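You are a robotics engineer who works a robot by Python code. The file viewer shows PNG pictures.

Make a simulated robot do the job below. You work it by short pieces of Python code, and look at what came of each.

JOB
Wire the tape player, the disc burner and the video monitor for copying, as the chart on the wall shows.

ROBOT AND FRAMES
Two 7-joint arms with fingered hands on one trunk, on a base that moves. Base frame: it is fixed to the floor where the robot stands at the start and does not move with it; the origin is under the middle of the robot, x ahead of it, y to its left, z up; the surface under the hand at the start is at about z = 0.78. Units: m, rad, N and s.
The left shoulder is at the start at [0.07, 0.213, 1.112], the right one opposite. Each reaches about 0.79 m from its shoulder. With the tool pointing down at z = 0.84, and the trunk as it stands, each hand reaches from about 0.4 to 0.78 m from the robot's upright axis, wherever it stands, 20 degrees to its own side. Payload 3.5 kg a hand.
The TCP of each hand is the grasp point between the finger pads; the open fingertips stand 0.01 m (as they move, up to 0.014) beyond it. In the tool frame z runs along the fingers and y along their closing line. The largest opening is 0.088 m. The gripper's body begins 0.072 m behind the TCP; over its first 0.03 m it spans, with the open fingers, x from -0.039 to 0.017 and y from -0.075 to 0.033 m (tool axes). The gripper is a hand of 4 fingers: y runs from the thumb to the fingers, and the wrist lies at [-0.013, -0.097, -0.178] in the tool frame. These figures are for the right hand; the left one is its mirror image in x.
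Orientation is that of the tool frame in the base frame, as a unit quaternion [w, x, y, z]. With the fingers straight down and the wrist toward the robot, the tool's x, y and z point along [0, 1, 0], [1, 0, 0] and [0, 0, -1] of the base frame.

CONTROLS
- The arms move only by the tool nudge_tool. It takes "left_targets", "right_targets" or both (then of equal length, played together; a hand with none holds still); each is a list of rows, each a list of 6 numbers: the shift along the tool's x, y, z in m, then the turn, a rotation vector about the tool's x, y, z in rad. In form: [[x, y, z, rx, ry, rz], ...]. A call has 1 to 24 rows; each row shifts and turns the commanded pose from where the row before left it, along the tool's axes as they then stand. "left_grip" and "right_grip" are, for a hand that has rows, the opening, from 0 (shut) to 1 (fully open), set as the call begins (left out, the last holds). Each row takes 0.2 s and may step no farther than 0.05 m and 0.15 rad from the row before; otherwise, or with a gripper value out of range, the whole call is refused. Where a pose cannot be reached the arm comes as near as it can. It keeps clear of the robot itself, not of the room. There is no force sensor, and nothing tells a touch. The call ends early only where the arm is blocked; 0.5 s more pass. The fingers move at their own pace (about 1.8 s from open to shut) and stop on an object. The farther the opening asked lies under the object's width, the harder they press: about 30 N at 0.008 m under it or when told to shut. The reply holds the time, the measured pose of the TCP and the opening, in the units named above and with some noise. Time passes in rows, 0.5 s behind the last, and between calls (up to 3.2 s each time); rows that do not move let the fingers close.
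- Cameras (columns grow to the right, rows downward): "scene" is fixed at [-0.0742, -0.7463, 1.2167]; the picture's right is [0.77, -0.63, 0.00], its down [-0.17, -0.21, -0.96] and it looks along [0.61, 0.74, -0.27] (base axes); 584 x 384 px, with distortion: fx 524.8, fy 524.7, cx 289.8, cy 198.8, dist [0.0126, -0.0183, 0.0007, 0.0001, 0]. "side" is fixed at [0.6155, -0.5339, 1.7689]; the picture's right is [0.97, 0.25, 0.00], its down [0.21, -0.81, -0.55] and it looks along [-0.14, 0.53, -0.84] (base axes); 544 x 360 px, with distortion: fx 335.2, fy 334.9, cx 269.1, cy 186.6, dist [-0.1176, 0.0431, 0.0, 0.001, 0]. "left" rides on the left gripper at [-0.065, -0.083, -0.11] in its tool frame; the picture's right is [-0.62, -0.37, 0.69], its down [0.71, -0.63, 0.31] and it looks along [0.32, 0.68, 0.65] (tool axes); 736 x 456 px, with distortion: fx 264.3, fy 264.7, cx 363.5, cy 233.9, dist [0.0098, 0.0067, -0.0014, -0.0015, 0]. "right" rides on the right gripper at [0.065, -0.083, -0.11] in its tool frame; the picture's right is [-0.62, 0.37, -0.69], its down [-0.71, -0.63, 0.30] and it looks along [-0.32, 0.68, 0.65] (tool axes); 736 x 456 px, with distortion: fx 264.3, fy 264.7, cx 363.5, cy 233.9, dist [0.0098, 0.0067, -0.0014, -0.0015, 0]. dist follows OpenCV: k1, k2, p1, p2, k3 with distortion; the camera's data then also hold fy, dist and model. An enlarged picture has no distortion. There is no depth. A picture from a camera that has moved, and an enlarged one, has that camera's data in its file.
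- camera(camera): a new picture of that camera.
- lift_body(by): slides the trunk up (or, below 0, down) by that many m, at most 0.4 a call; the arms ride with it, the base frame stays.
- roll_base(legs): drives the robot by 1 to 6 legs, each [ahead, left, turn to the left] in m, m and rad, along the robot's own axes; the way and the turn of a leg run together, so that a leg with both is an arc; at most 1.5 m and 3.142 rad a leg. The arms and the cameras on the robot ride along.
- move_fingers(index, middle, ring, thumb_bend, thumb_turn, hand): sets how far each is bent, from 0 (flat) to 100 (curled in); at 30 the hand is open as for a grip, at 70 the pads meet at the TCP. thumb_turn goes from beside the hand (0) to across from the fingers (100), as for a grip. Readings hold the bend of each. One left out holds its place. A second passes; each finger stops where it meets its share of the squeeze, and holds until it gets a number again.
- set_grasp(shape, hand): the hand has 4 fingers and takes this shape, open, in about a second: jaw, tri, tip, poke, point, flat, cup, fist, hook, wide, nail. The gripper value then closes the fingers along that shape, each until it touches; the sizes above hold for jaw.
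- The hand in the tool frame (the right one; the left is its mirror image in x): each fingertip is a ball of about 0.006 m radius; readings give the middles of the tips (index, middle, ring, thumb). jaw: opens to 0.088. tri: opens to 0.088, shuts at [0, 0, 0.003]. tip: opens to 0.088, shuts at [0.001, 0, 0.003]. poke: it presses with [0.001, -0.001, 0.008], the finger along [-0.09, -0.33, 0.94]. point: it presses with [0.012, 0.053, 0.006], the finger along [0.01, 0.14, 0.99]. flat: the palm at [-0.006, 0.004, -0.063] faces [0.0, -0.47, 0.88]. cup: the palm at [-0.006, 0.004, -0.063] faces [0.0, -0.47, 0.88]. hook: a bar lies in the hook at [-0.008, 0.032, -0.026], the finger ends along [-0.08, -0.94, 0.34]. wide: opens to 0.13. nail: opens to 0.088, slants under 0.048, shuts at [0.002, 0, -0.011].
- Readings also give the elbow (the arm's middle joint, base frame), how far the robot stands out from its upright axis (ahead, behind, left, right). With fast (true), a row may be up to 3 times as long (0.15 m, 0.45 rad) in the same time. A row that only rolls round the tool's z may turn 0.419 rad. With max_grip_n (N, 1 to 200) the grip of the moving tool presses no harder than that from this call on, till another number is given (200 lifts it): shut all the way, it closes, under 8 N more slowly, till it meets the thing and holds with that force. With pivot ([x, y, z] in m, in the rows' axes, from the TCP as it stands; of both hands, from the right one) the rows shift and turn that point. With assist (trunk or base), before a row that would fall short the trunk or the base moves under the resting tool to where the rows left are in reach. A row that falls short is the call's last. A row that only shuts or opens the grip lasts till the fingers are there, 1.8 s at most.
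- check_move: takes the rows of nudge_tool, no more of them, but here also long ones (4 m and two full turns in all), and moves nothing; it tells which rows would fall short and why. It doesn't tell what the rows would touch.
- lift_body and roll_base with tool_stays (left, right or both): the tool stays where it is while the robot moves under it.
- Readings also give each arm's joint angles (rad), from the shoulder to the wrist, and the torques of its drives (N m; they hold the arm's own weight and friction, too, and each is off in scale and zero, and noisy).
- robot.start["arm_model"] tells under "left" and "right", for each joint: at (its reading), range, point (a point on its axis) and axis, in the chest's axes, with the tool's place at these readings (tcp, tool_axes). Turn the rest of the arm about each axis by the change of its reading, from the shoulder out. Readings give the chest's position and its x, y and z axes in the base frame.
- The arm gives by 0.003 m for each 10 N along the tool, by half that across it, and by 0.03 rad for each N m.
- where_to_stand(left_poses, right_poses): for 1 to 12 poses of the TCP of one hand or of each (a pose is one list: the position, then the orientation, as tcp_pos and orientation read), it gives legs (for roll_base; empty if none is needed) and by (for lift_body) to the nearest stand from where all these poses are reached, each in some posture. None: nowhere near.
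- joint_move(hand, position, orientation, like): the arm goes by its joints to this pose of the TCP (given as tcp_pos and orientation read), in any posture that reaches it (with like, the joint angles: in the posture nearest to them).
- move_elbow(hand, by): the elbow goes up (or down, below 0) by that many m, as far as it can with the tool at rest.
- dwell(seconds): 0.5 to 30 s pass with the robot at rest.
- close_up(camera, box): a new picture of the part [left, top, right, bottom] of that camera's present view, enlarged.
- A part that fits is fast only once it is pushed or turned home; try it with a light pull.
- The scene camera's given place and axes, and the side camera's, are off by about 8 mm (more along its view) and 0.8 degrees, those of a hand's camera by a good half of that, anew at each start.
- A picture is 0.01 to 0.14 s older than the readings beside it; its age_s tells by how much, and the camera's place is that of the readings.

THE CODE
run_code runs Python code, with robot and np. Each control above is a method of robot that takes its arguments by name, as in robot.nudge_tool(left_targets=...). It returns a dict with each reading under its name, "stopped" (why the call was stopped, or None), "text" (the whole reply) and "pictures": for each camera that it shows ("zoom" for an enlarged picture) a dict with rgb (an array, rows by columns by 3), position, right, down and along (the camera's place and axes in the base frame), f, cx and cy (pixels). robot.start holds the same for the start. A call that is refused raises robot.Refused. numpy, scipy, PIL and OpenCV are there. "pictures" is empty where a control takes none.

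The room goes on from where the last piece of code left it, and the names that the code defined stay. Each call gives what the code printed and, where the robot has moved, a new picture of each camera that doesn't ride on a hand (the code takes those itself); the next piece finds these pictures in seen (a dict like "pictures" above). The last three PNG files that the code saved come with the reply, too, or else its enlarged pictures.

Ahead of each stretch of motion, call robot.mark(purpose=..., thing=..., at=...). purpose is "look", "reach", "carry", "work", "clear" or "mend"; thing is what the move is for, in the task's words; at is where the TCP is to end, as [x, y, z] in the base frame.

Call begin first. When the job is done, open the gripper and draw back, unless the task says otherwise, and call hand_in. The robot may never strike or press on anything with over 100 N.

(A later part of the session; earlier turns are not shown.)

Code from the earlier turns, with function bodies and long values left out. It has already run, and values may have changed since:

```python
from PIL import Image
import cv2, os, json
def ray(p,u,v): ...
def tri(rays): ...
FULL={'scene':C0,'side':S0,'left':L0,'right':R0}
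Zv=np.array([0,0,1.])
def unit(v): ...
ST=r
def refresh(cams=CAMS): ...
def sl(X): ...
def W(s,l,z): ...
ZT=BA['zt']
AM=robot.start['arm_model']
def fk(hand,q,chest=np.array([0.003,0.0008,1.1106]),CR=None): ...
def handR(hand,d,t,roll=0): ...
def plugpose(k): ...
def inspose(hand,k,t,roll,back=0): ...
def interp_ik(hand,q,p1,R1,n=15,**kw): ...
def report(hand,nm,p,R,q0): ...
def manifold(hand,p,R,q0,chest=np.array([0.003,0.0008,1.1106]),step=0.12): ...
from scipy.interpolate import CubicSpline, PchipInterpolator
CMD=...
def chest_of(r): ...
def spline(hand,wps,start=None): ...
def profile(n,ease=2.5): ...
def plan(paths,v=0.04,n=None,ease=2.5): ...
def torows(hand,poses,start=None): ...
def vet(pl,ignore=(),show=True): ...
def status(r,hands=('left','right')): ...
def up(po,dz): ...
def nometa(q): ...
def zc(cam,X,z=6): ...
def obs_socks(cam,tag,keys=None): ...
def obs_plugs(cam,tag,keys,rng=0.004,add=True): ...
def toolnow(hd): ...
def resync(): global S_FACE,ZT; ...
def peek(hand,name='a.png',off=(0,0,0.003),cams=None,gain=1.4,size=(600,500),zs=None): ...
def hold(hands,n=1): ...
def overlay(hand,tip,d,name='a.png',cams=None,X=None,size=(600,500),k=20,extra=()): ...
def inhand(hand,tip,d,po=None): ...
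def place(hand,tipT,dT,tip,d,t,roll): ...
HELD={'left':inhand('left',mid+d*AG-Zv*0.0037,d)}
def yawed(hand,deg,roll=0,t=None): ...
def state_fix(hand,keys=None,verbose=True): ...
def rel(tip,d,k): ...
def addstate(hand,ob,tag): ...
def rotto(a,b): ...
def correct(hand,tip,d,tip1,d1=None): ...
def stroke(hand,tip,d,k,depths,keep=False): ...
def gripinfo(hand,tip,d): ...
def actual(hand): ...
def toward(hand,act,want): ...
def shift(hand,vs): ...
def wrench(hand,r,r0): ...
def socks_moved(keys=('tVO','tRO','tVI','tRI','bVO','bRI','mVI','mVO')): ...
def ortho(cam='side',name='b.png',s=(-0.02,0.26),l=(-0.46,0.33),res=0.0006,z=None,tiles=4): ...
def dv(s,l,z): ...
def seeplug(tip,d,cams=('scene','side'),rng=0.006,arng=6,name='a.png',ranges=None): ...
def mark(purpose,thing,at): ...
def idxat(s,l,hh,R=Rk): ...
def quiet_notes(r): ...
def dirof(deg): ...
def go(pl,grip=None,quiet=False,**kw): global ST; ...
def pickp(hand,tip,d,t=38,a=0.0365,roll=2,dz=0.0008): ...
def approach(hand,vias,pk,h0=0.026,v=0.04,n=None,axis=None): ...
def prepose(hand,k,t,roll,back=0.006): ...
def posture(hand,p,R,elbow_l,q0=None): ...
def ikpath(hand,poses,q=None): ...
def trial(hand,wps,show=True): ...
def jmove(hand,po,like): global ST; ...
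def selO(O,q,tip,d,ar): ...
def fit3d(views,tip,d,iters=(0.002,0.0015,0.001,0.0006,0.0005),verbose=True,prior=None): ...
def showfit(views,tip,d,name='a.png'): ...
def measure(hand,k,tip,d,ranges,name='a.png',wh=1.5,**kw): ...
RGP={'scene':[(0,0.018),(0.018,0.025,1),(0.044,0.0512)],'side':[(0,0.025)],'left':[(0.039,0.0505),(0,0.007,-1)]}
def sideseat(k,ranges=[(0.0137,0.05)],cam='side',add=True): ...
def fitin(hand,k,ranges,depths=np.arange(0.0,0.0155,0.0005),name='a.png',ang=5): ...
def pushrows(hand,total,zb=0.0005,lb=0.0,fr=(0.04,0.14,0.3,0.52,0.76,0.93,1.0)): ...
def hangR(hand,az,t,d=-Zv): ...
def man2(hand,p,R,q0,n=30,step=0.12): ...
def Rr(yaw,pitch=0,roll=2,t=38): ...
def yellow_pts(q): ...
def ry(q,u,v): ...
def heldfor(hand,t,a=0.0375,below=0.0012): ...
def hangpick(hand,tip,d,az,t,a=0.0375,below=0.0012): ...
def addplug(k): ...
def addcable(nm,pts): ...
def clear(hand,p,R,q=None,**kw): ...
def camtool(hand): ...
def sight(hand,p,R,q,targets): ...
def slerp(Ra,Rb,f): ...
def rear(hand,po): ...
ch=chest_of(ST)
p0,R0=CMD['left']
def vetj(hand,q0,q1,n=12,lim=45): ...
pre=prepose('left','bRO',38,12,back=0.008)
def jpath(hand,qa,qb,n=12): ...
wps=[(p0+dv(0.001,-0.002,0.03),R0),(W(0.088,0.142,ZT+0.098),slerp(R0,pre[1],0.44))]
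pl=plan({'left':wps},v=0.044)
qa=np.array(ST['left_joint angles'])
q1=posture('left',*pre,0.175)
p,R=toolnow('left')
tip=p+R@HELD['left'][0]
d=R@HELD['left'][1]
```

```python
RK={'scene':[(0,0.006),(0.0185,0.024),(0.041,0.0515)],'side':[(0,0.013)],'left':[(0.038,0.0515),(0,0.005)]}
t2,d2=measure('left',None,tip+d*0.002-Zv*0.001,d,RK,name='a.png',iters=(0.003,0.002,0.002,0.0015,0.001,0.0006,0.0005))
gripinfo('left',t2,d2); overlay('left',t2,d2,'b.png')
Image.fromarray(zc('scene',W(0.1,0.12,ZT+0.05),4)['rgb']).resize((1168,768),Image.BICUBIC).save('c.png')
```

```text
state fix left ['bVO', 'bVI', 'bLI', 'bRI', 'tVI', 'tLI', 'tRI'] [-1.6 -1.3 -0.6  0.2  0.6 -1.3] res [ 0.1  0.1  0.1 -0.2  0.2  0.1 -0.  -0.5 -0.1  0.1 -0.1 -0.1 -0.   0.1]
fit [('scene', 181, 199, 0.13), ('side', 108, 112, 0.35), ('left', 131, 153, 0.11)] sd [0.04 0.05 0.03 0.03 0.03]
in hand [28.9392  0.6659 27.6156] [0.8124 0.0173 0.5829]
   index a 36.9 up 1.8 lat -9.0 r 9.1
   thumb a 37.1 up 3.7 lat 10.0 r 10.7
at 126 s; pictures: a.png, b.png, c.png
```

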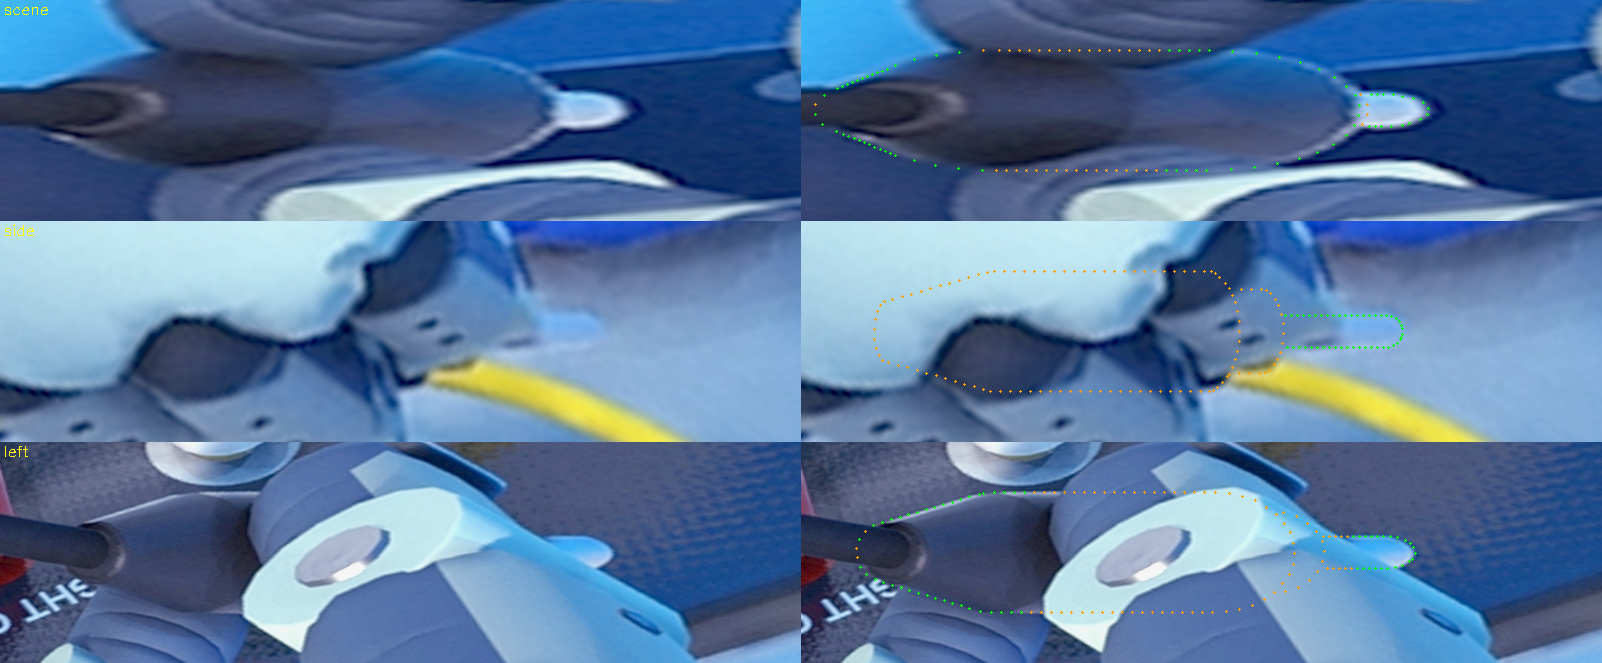

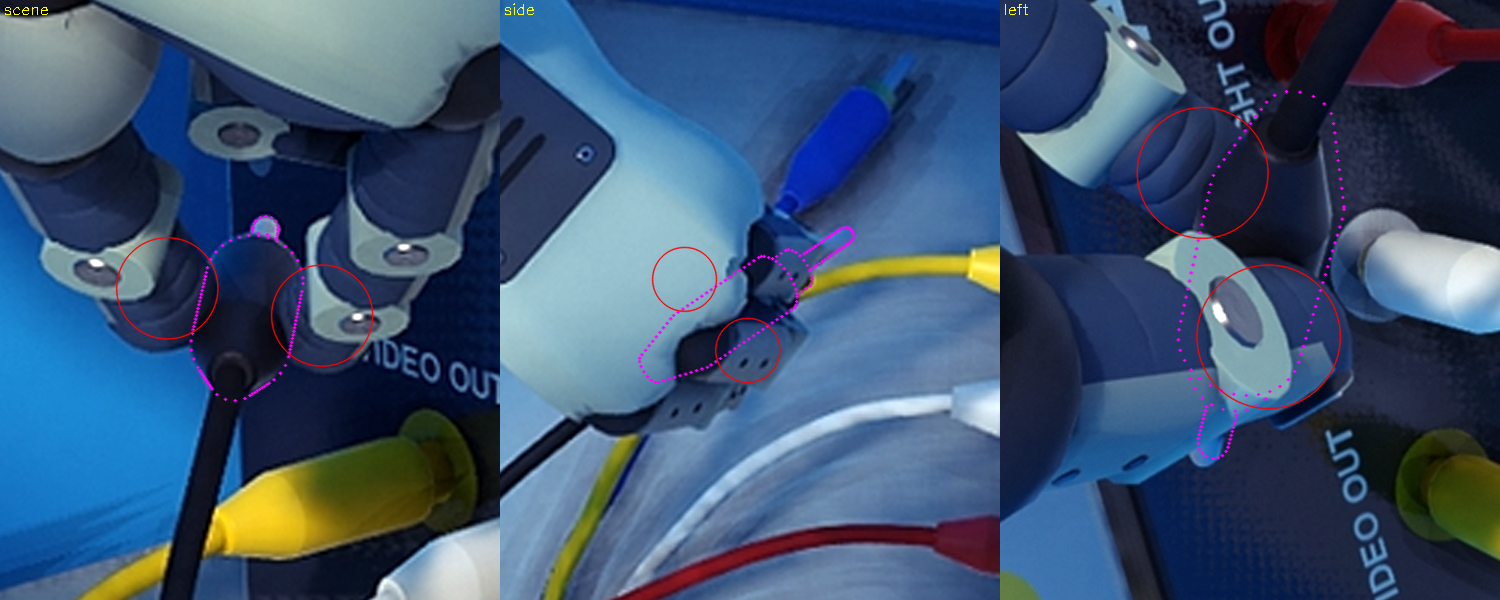

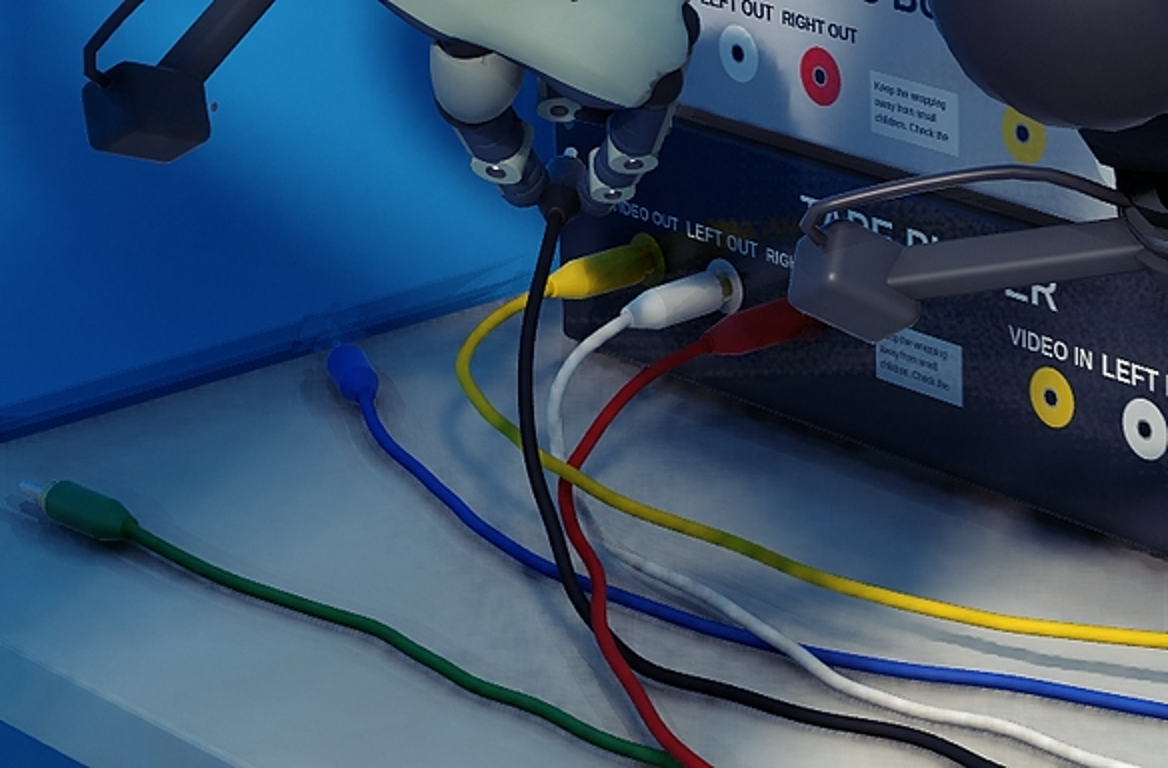

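```python
HELD['left']=(np.array([0.0295,0.0003,0.027]),unit([0.825,0.0,0.565]))
pre=prepose('left','bRO',38,12,back=0.008)
q1=posture('left',*pre,0.175); vetj('left',qa,q1)
jmove('left',pre,q1)
refresh()
p,R=toolnow('left'); tip=p+R@HELD['left'][0]; d=R@HELD['left'][1]
tip,d=measure('left','bRO',tip,d,RGP,name='a.png',iters=(0.003,0.003,0.002,0.0015,0.001,0.0006,0.0005))
gripinfo('left',tip,d); overlay('left',tip,d,'b.png')
```

```text
q1 [ 2.38 -0.04 -0.3   1.94 -0.71  0.08 -1.7 ] {'tape': (42, 0, 0.92), 'burner': (33, 9, 0.92), 'tRO': (32, 0, 0.5), 'red': (25, 0, 0.42), 'white': (39, 1, 0.5)}
[[ 0.089  0.142  0.882  0.062  0.172  0.881  5.914]
 [ 0.087  0.145  0.866  0.058  0.173  0.863  2.758]
 [ 0.081  0.146  0.858  0.05   0.171  0.852 -0.174]
 [ 0.073  0.144  0.858  0.04   0.165  0.85  -2.348]
 [ 0.064  0.141  0.865  0.028  0.156  0.857 -3.244]
 [ 0.054  0.137  0.879  0.016  0.146  0.872 -2.491]
 [ 0.047  0.133  0.9    0.008  0.134  0.895 -0.   ]]
left slz [0.048  0.1334 0.9009] dev mm [0.5 0.3 0.5] rot [-0.003 -0.001 -0.003] gap 0.0003 idx [-0.0013  0.0089  0.005 ] th [-0.0016 -0.0085  0.0031] 
   q [2.395, -0.038, -0.297, 1.944, -0.714, 0.073, -1.714] elbow [0.296 0.176 1.31 ] tq [13.68, -1.3, -1.75, -2.28, -0.64, 0.43, 0.05]
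clock 128.4 chest [0.0048, 0.0005, 1.1113] stopped None
state fix left ['bVO', 'bLO', 'bRO', 'tVI', 'tLI', 'tRI', 'mVI', 'mLI'] [ 0.4 -0.4  0.3  0.4 -0.6 -0.2] res [-0.1  0.   0.  -0.  -0.2 -0.1  0.2  0.1 -0.1 -0.   0.   0.3  0.  -0.1  0.1 -0.1]
fit [('scene', 212, 220, 0.12), ('side', 249, 250, 0.17), ('left', 40, 105, 0.22)] sd [0.02 0.05 0.04 0.06 0.04]
tip vs bRO (s,l,z) mm [8.93 3.36 0.49] yaw/pitch deg [4.7 2.4]
in hand [28.326  -3.121  27.0866] [ 0.834  -0.0898  0.5445]
   index a 37.8 up 2.3 lat -8.7 r 9.0
   thumb a 37.5 up 3.7 lat 8.8 r 9.5
at 132 s; pictures: scene, side, a.png, b.png
```

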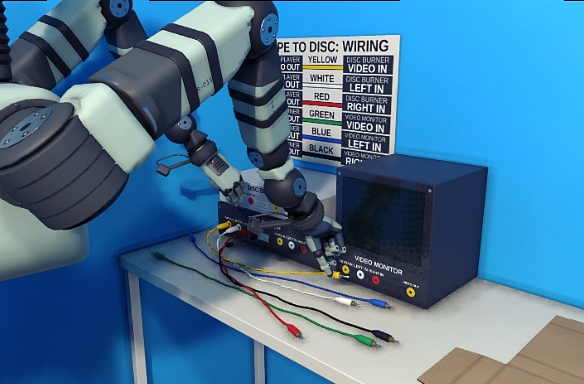

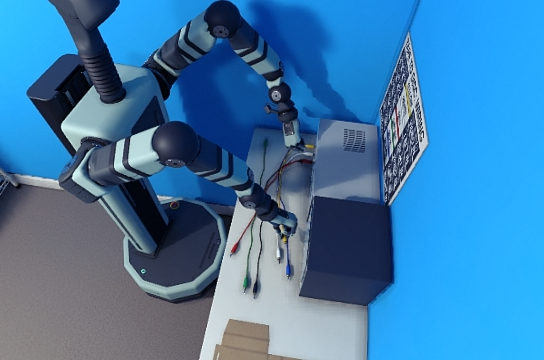

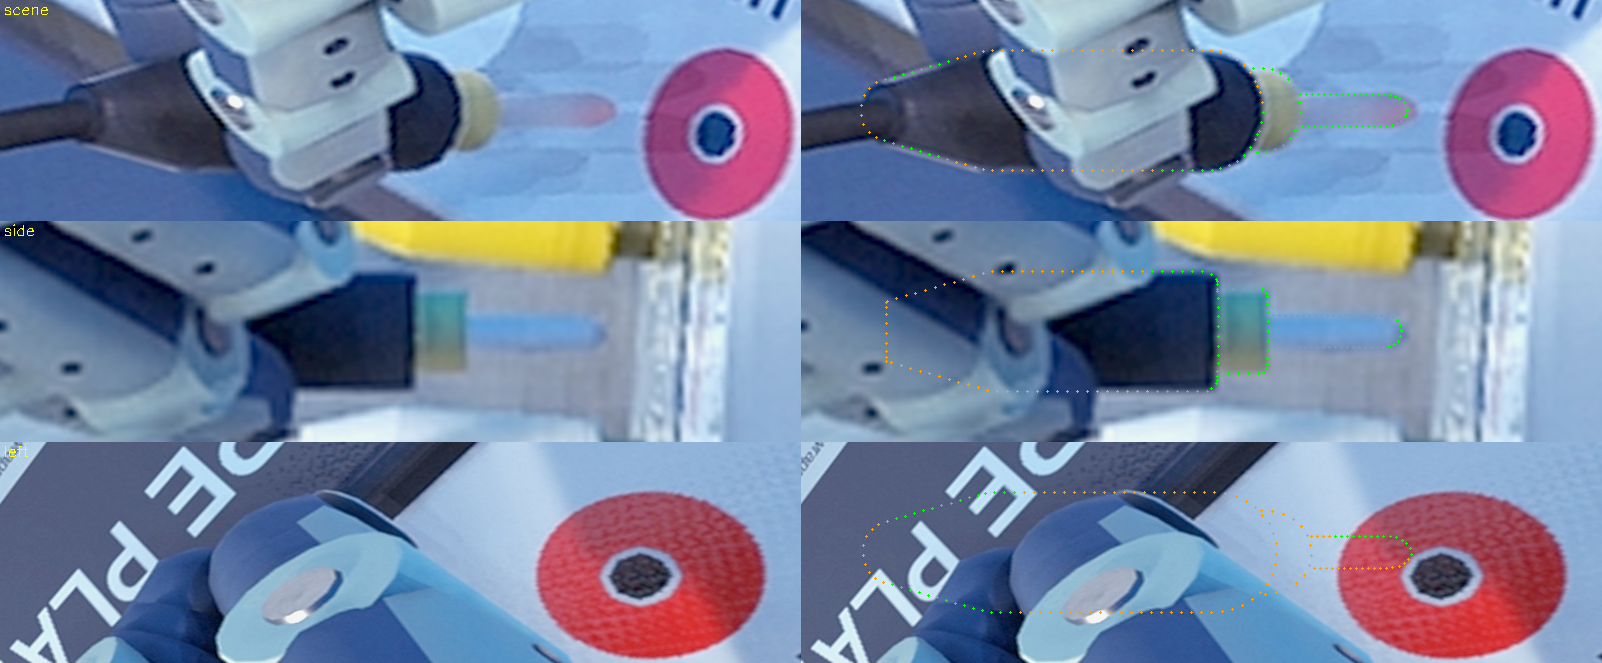

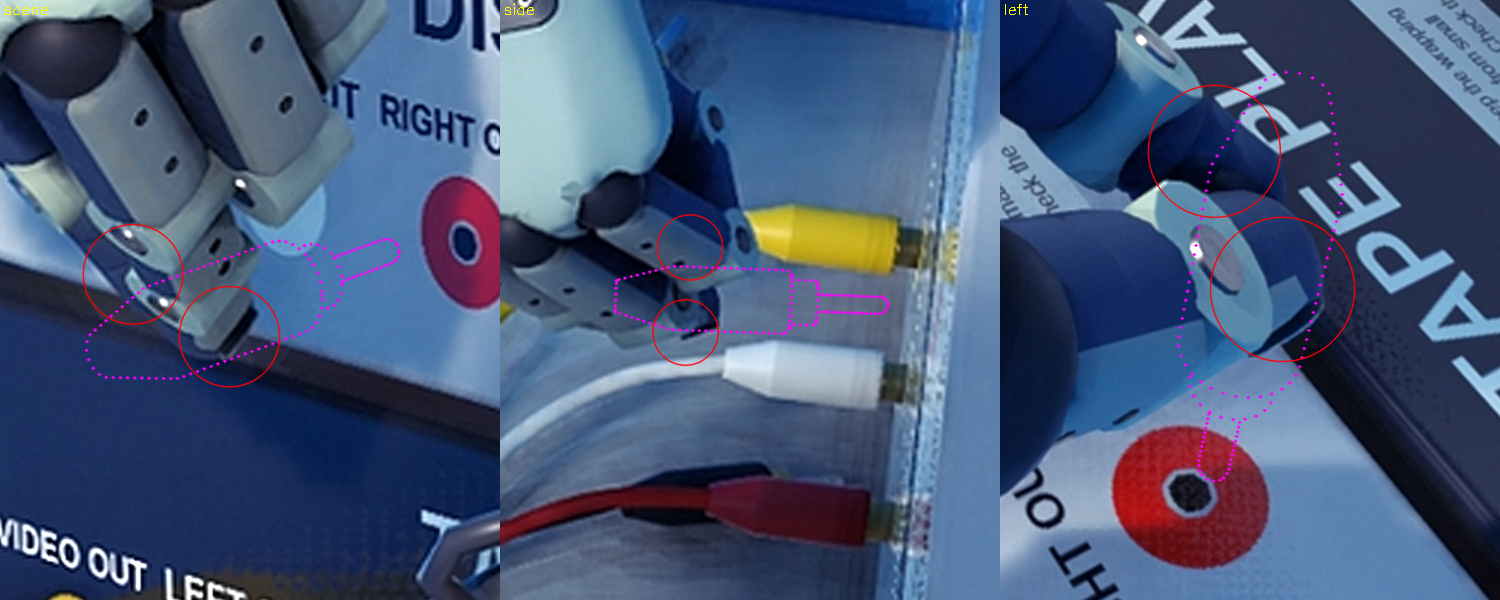

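```python
refresh()
o=ortho('side','b.png')
Image.fromarray(zc('scene',W(0.07,0.14,ZT+0.02),4.5)['rgb']).resize((1168,768),Image.BICUBIC).save('a.png')
im=FULL['left']['rgb']; Image.fromarray(im).resize((1472,912),Image.BICUBIC).save('c.png')
```

```text
at 132 s; pictures: b.png, a.png, c.png
```

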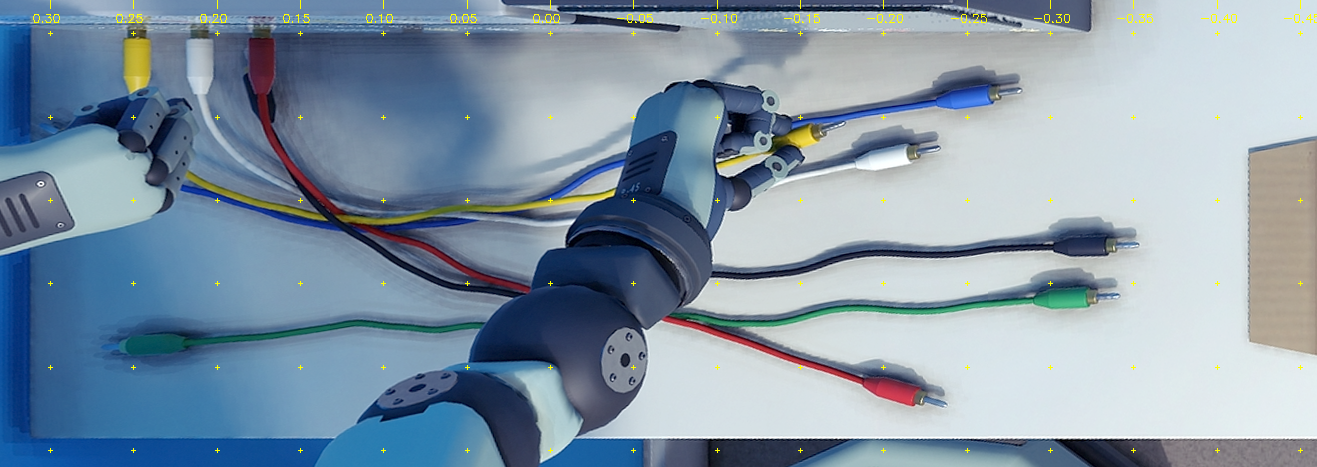

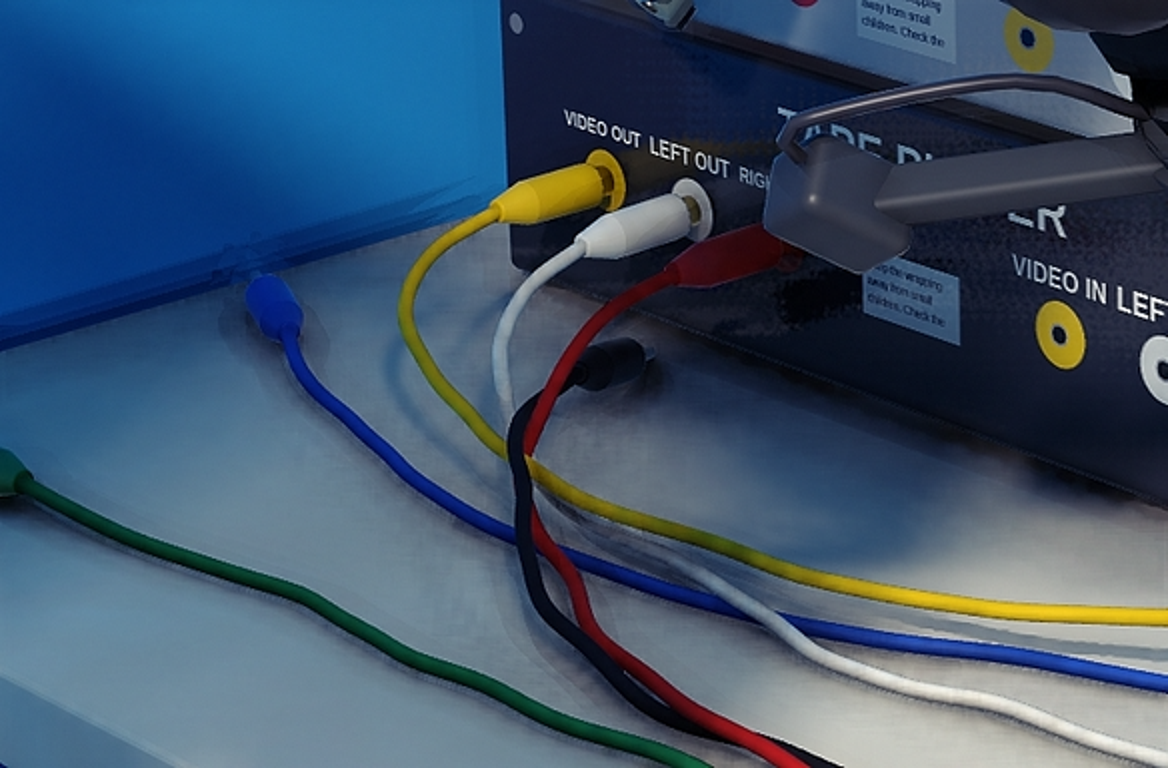

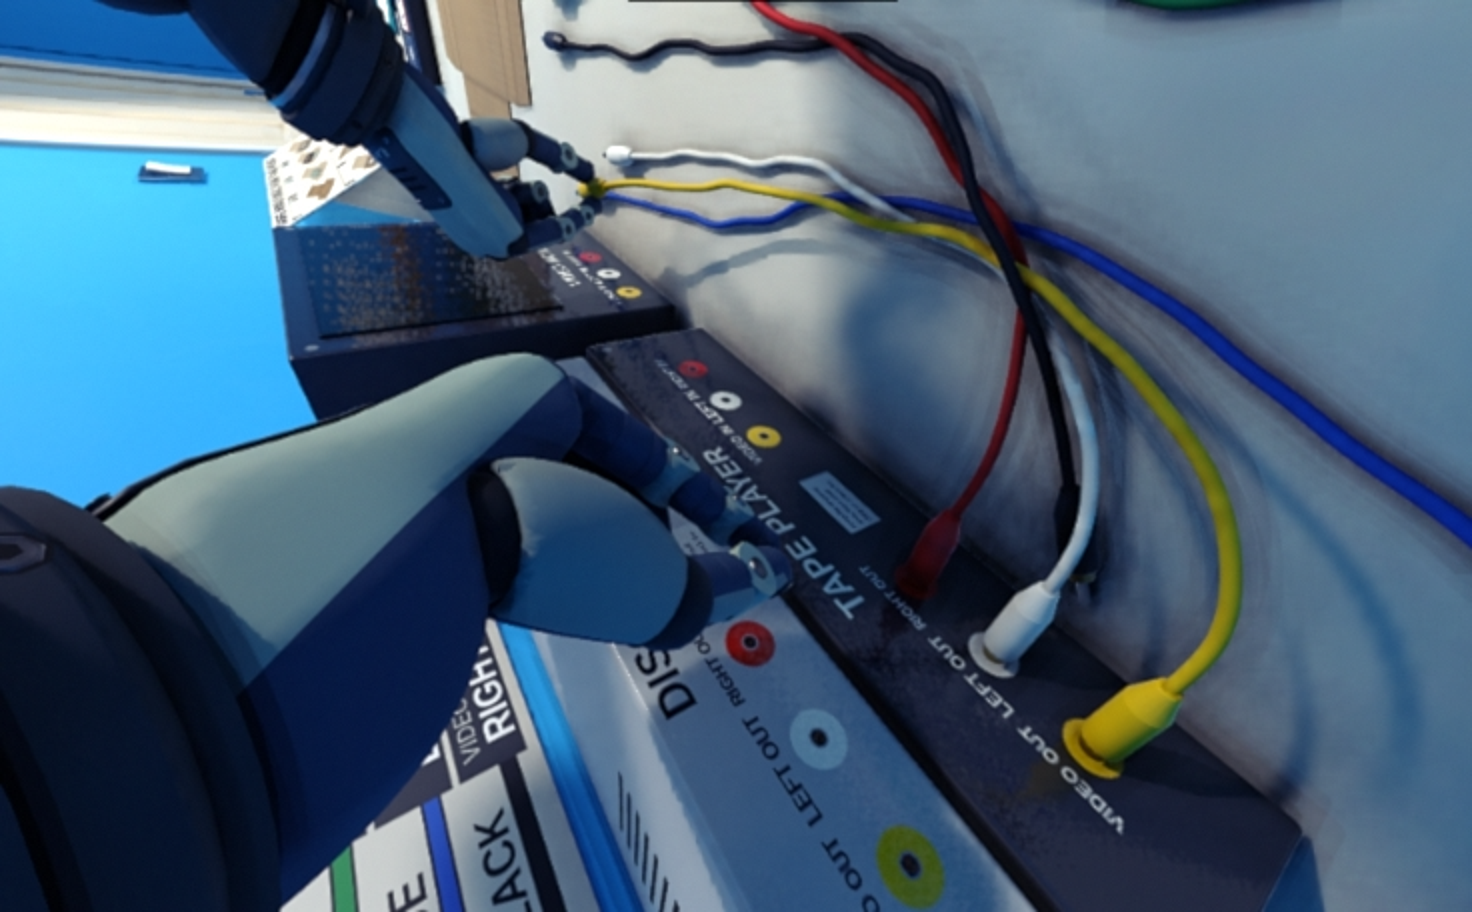

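```python
Xc=W(0.10,0.11,ZT+0.02)
def big(q,name,sc=2,g=0.6):
    im=cv2.resize(q['rgb'],None,fx=sc,fy=sc,interpolation=cv2.INTER_CUBIC); im=(np.clip(im/255*1.15,0,1)**g*255).astype(np.uint8)
    for x in range(0,im.shape[1],100):
        for y in range(0,im.shape[0],100): cv2.drawMarker(im,(x,y),(255,255,0),0,5,1)
    Image.fromarray(im).save(name)
QS=zc('scene',Xc,6); QD=zc('side',Xc,6); fx,ob,n=state_fix('left'); QL=fx(zc('left',Xc,3))
big(QS,'a.png'); big(QD,'b.png'); big(QL,'c.png',1.5)
```

```text
state fix left ['bVO', 'bLO', 'bRO', 'tVI', 'tLI', 'tRI', 'mVI', 'mLI'] [ 0.3 -0.4  0.3  0.4 -0.6 -0.1] res [ 0.1 -0.  -0.1  0.  -0.2 -0.2  0.1  0.2 -0.   0.   0.   0.1 -0.  -0.1  0.1 -0. ]
at 132 s; pictures: a.png, b.png, c.png
```

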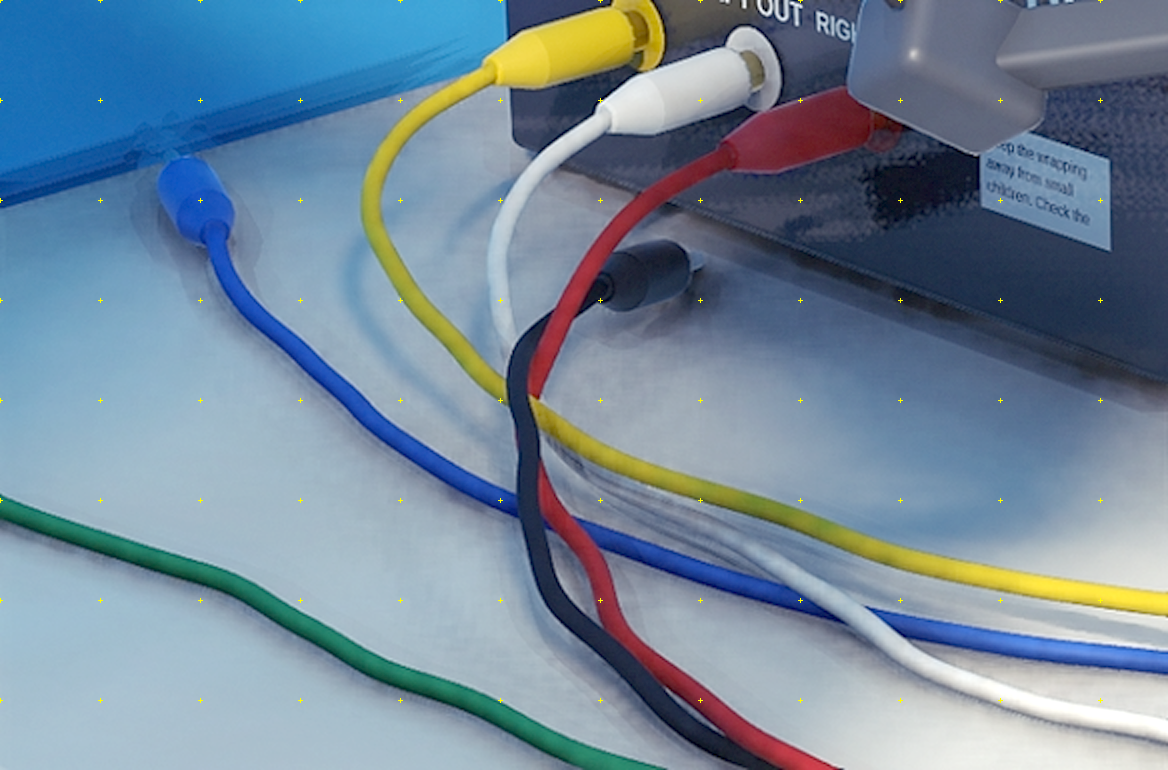

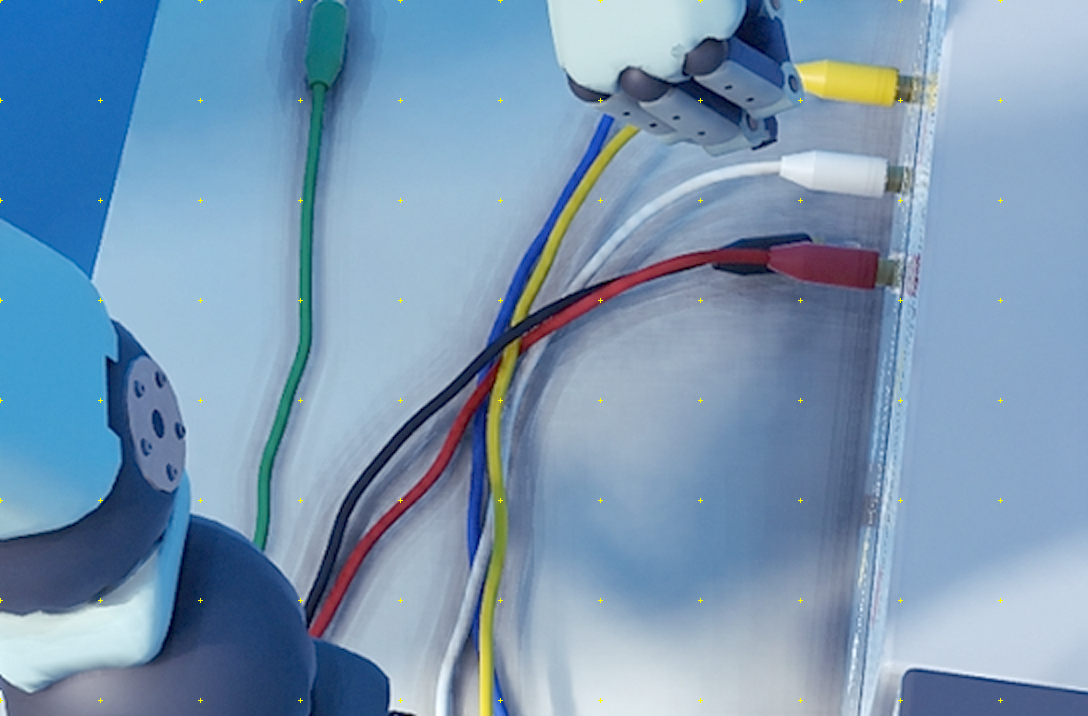

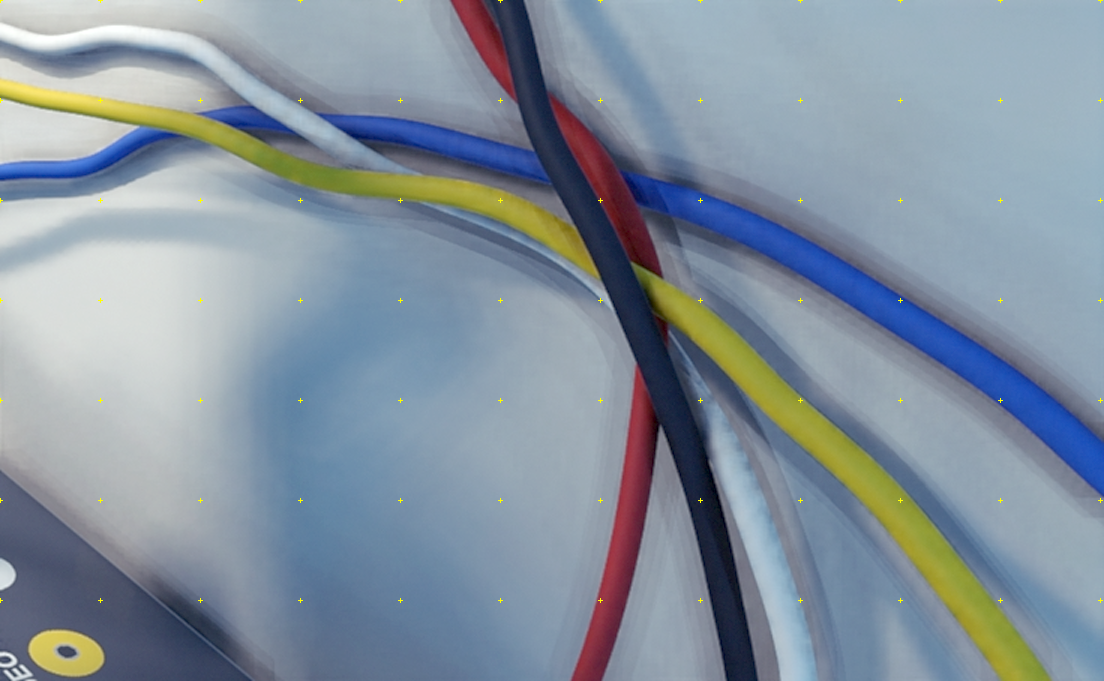

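```python
def dens(pts,sc,step=1.5):
    P=np.array(pts,float)/sc; k=np.r_[0,np.cumsum(np.linalg.norm(np.diff(P,axis=0),axis=1))]; return PchipInterpolator(k,P)(np.arange(0,k[-1],step))
def curve3(qa,pa,sa,qb,pb,sb,step=12):
    A=dens(pa,sa,step); B=dens(pb,sb,0.5); RB=np.array([ray(qb,*b)[1] for b in B]); ob_=np.array(qb['position']); out=[]
    for a in A:
        o,d=ray(qa,*a); n_=np.cross(d,RB); n_/=np.linalg.norm(n_,axis=1,keepdims=True); e=np.abs(n_@(ob_-o)); i=e.argmin()
        X,_=tri([(o,d),(ob_,RB[i])]); out.append(np.r_[sl(X)-[0,0,ZT],e[i]])
    return np.array(out)
bS=[(600,290),(560,318),(524,345),(517,390),(528,450),(527,510),(538,570),(560,610),(610,652),(660,705),(700,735),(760,766)]
bD=[(715,262),(650,273),(600,286),(560,304),(515,334),(470,373),(410,426),(360,487),(335,540),(312,610)]
bL=[(742,678),(725,580),(700,480),(665,390),(625,285),(580,200),(540,125),(522,50),(512,2)]
rS=[(725,155),(660,195),(610,240),(570,305),(540,375),(532,440),(550,510),(590,560),(610,620),(650,660),(720,712),(800,762)]
rD=[(770,258),(710,257),(650,272),(590,299),(530,340),(495,372),(460,425),(430,480),(375,535),(345,575),(318,630)]
yS=[(490,73),(440,100),(390,145),(372,205),(392,270),(440,325),(490,382),(560,430),(640,472),(740,502),(860,545),(1000,580),(1160,602)]
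yD=[(635,130),(600,165),(565,220),(535,285),(512,345),(495,420),(500,510),(493,590),(486,700)]
K3=curve3(QS,bS,2,QD,bD,2); print('black\n',K3.round(4))
K3b=curve3(QL,bL,1.5,QD,bD,2,step=30); print('black L\n',K3b.round(4))
R3=curve3(QS,rS,2,QD,rD,2,step=20); print('red\n',R3.round(4))
Y3=curve3(QS,yS,2,QD,yD,2,step=35); print('yellow\n',Y3.round(4))
```

```text
black
 [[ 0.0583  0.1572  0.0148  0.    ]
 [ 0.1135  0.0927  0.044   0.    ]
 [ 0.0719  0.1521  0.0143  0.    ]
 [ 0.1024  0.1195  0.0286  0.    ]
 [ 0.0887  0.142   0.0157  0.    ]
 [ 0.0794  0.156   0.0047  0.    ]
 [ 0.0697  0.1694 -0.0067  0.    ]
 [ 0.0582  0.1833 -0.0187  0.    ]
 [ 0.1257  0.0936  0.021   0.    ]
 [ 0.1311  0.0867  0.0201  0.    ]
 [ 0.1352  0.0819  0.0181  0.    ]
 [ 0.1385  0.078   0.0158  0.    ]
 [ 0.1421  0.0726  0.0139  0.    ]
 [ 0.1454  0.067   0.0122  0.0001]
 [ 0.1479  0.0619  0.0103  0.    ]
 [ 0.15    0.0559  0.0088  0.0001]
 [ 0.1514  0.05    0.0079  0.    ]
 [ 0.1526  0.0433  0.0076  0.    ]
 [ 0.1536  0.0371  0.0071  0.0001]
 [ 0.1545  0.0317  0.0059  0.0001]
 [ 0.1553  0.0265  0.0044  0.0001]
 [ 0.1558  0.0215  0.003   0.0001]
 [ 0.1549  0.0206  0.0013  0.0038]
 [ 0.1539  0.0194 -0.      0.0078]
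 [ 0.1529  0.018  -0.001   0.0118]
 [ 0.1519  0.0164 -0.0017  0.0158]]
black L
 [[0.0664 0.1546 0.0141 0.0001]
 [0.0723 0.151  0.0155 0.0001]
 [0.0779 0.1473 0.0169 0.0001]
 [0.0834 0.1435 0.0181 0.0001]
 [0.0884 0.1396 0.0191 0.0001]
 [0.0931 0.1354 0.0199 0.0001]
 [0.0973 0.131  0.0208 0.    ]
 [0.1015 0.1265 0.0213 0.0001]
 [0.1057 0.1218 0.0212 0.    ]
 [0.1096 0.1169 0.0211 0.0001]
 [0.1134 0.1118 0.021  0.0001]
 [0.1169 0.1064 0.0211 0.0001]
 [0.1205 0.1009 0.0213 0.0001]
 [0.1242 0.0956 0.0214 0.0001]
 [0.1284 0.0904 0.0202 0.0001]
 [0.1329 0.0853 0.0185 0.    ]]
red
 [[ 0.0377  0.1434  0.0403  0.    ]
 [ 0.1089  0.0665  0.0735  0.    ]
 [ 0.0535  0.1448  0.0354  0.    ]
 [ 0.0968  0.1     0.0529  0.    ]
 [ 0.0918  0.114   0.0423  0.    ]
 [ 0.0924  0.1198  0.0343  0.    ]
 [ 0.0953  0.1219  0.0276  0.    ]
 [ 0.0995  0.1219  0.0216  0.    ]
 [ 0.1069  0.1152  0.018   0.    ]
 [ 0.0446  0.1981 -0.031   0.    ]
 [ 0.118   0.101   0.0097  0.    ]
 [ 0.1219  0.0922  0.0063  0.    ]
 [ 0.1254  0.0802  0.0051  0.0001]
 [ 0.1295  0.0705  0.0025  0.    ]
 [ 0.1387  0.0558  0.0027  0.    ]
 [ 0.1459  0.0396  0.0045  0.    ]
 [ 0.15    0.0264  0.0051  0.0001]
 [ 0.1524  0.0151  0.0051  0.0001]
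 [ 0.1512  0.012   0.0032  0.0059]
 [ 0.1496  0.0098  0.0014  0.0125]]
yellow
 [[ 0.0905  0.1462  0.069   0.    ]
 [ 0.0821  0.176   0.0528  0.0008]
 [ 0.0831  0.1884  0.0393  0.0029]
 [ 0.0889  0.1862  0.0281  0.    ]
 [ 0.099   0.1637  0.0241  0.    ]
 [ 0.1048  0.1418  0.0212  0.0001]
 [ 0.109   0.1222  0.0179  0.    ]
 [ 0.1114  0.1024  0.0166  0.0001]
 [ 0.1108  0.0857  0.0145  0.    ]
 [ 0.1079  0.0711  0.0135  0.    ]
 [ 0.1053  0.0558  0.0133  0.0001]
 [ 0.1042  0.0396  0.0131  0.0001]
 [ 0.1032  0.0233  0.0136  0.0001]
 [ 0.1019  0.0073  0.0147  0.0001]
 [ 0.1005 -0.0085  0.0165  0.    ]
 [ 0.0976 -0.0159  0.0187  0.0106]]
at 132 s; pictures: none, as the robot has not moved
```

```python
addcable('red',[(0.038,.144,.04),(0.07,.14,.033),(0.0953,.123,.023),(0.107,.115,.016),(0.122,.092,.006),(0.1295,.0705,.003),(0.146,.04,.0045),(0.155,0.0,0.006)])
addcable('yellow',[(0.038,.216,.04),(0.068,.208,.035),(0.089,.186,.028),(0.105,.142,.021),(0.111,.102,.0166),(0.105,.056,.013),(0.10,0.0,0.015),(0.07,-0.14,0.045)])
Pc=W(0.1305,0.088,ZT+0.0193); Rc_=handR('left',dirof(50),24,0)
pc=(Pc-Zv*0.0018-Rc_@np.array([0,-0.0003,0.003]),Rc_)
p0,R0=CMD['left']
pl={'left':approach('left',[(W(0.09,0.11,ZT+0.10),slerp(R0,Rc_,0.5))],pc,v=0.044)}; vet(pl)
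qa=ikpath('left',pl['left']); print(sl(fk('left',qa,ch)[2][3]))
def Lp(s,l,h,yaw,t=24): return (W(s,l,ZT+h),handR('left',dirof(yaw),t,0))
wk=[Lp(.146,.072,.07,50),Lp(.16,.078,.14,56),Lp(.152,.145,.148,78),Lp(.15,.11,.08,85),Lp(.148,.068,.022,88)]
q=qa
for w in wk:
    q,e=interp_ik('left',q,*w,chest=ch); print(q.round(2),round(e,4),sl(fk('left',q,ch)[2][3]).round(3),clear('left',*w,q,chest=ch)['wallL'])
```

```text
left 12 rows; ikerr 0.0001 q [ 2.24 -0.39  0.08  2.2   0.07  0.73 -0.28] {'burner': (36, 9, 0), 'table': (13, 0, 11), 'red': (7, 0, 11), 'white': (5, 0, 11), 'yellow': (0, 0, 11)} | ['every row is in reach']
[0.2929 0.0642 1.2583]
[ 2.46 -0.4   0.19  2.31  0.1   0.63 -0.23] 0.0 [0.332 0.062 1.303] (52, 27)
[ 2.77 -0.38  0.29  2.4   0.12  0.41 -0.11] 0.0 [0.4   0.073 1.355] (52, 27)
[ 2.76 -0.4   0.2   2.39  0.25  0.26  0.18] 0.0001 [0.399 0.069 1.352] (52, 27)
[ 2.45 -0.4   0.4   2.23  0.64  0.23  0.48] 0.0001 [0.334 0.057 1.301] (52, 27)
[ 2.15 -0.4   0.51  2.01  0.91  0.2   0.55] 0.0001 [0.29  0.05  1.238] (52, 27)
at 132 s; pictures: scene, side
```

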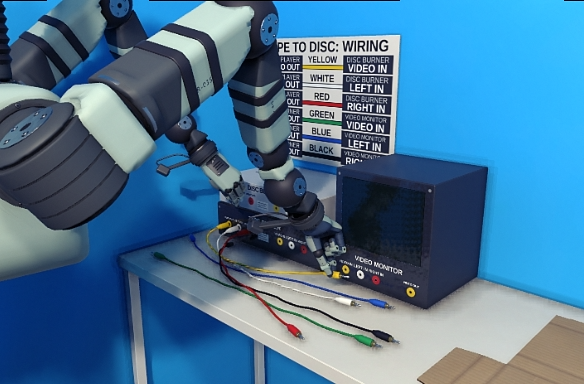

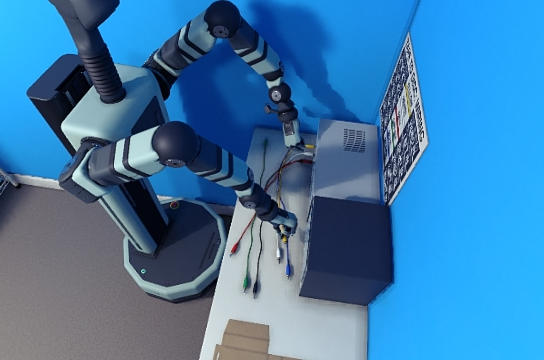

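```python
mark('mend','black lead, to draw its dropped plug out',pc[0])
go(pl,grip={'left':0.15})
refresh()
def cableview(hand,X,d,name='a.png'):
    p,R=camtool(hand); ims=[]
    for i,nm in((0,'index'),(3,'thumb')):
        v=p+R@np.array(ST[hand+'_fingertips'][i])-X; s_=unit(np.cross(Zv,d)); u_=np.cross(d,s_); print('  ',nm,'along %.1f up %.1f left %.1f'%(v@d*1000,v@u_*1000,v@s_*1000))
    peek(hand,name)
dc=unit(dirof(50)+Zv*0.22)
cableview('left',Pc,dc)
```

```text
left slz [0.131  0.0866 0.8005] dev mm [-0.  -0.3 -0.5] rot [0.004 0.001 0.001] gap 0.0116 idx [-0.0008  0.0122  0.003 ] th [ 0.001  -0.0131  0.0023] 
   q [2.213, -0.175, 0.239, 2.208, 0.269, 0.744, -0.379] elbow [0.269 0.119 1.263] tq [13.5, 1.02, -0.82, 0.16, 0.02, 0.49, 0.01]
clock 134.7 chest [0.0049, 0.0, 1.1109] stopped None
   index along -1.8 up -1.8 left -12.7
   thumb along -0.2 up -0.6 left 12.6
at 135 s; pictures: scene, side, a.png
```

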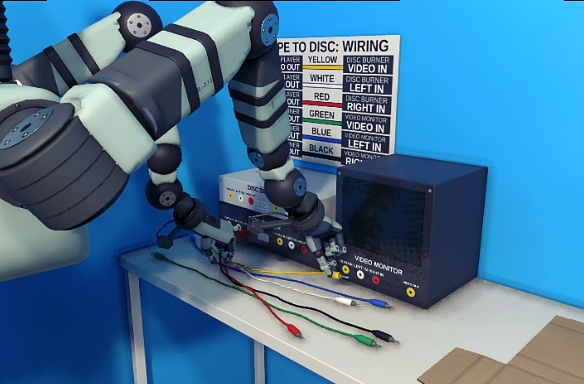

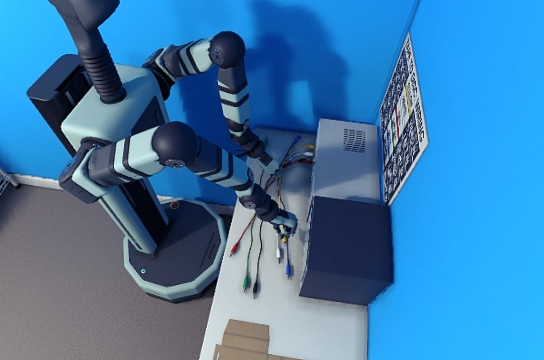

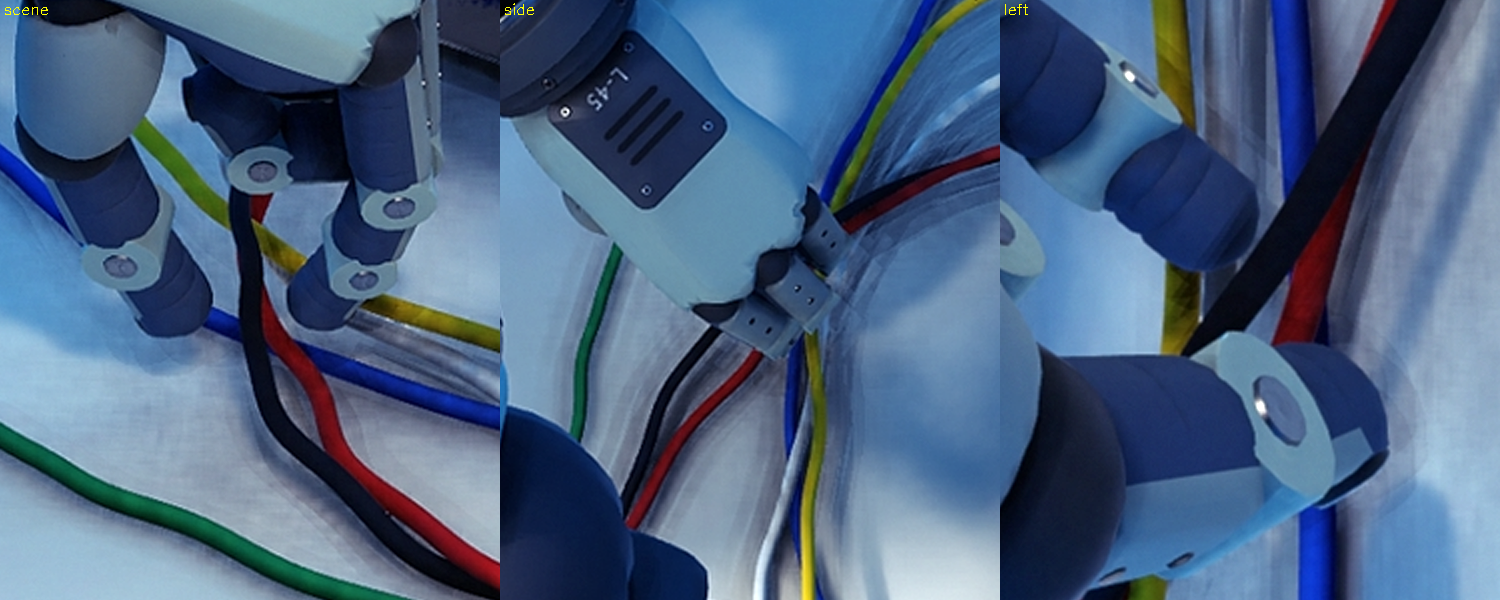

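```python
go(shift('left',[-Zv*0.0013]*2),grip={'left':0.0},max_grip_n=8)
refresh(); cableview('left',Pc,dc)
```

```text
left slz [0.1309 0.088  0.8002] dev mm [-0.2  1.1  0.5] rot [0.004 0.001 0.001] gap 0.0003 idx [-0.0005  0.0051  0.0035] th [-0.0008 -0.0055  0.0022] 
   q [2.208, -0.176, 0.237, 2.208, 0.269, 0.747, -0.379] elbow [0.274 0.117 1.261] tq [12.57, 0.98, -0.85, -0.15, 0.04, 0.47, 0.02]
clock 135.6 chest [0.0043, -0.0005, 1.1115] stopped None
   index along -2.1 up -3.0 left -4.6
   thumb along -2.6 up -1.7 left 6.0
at 136 s; pictures: scene, side, a.png
```

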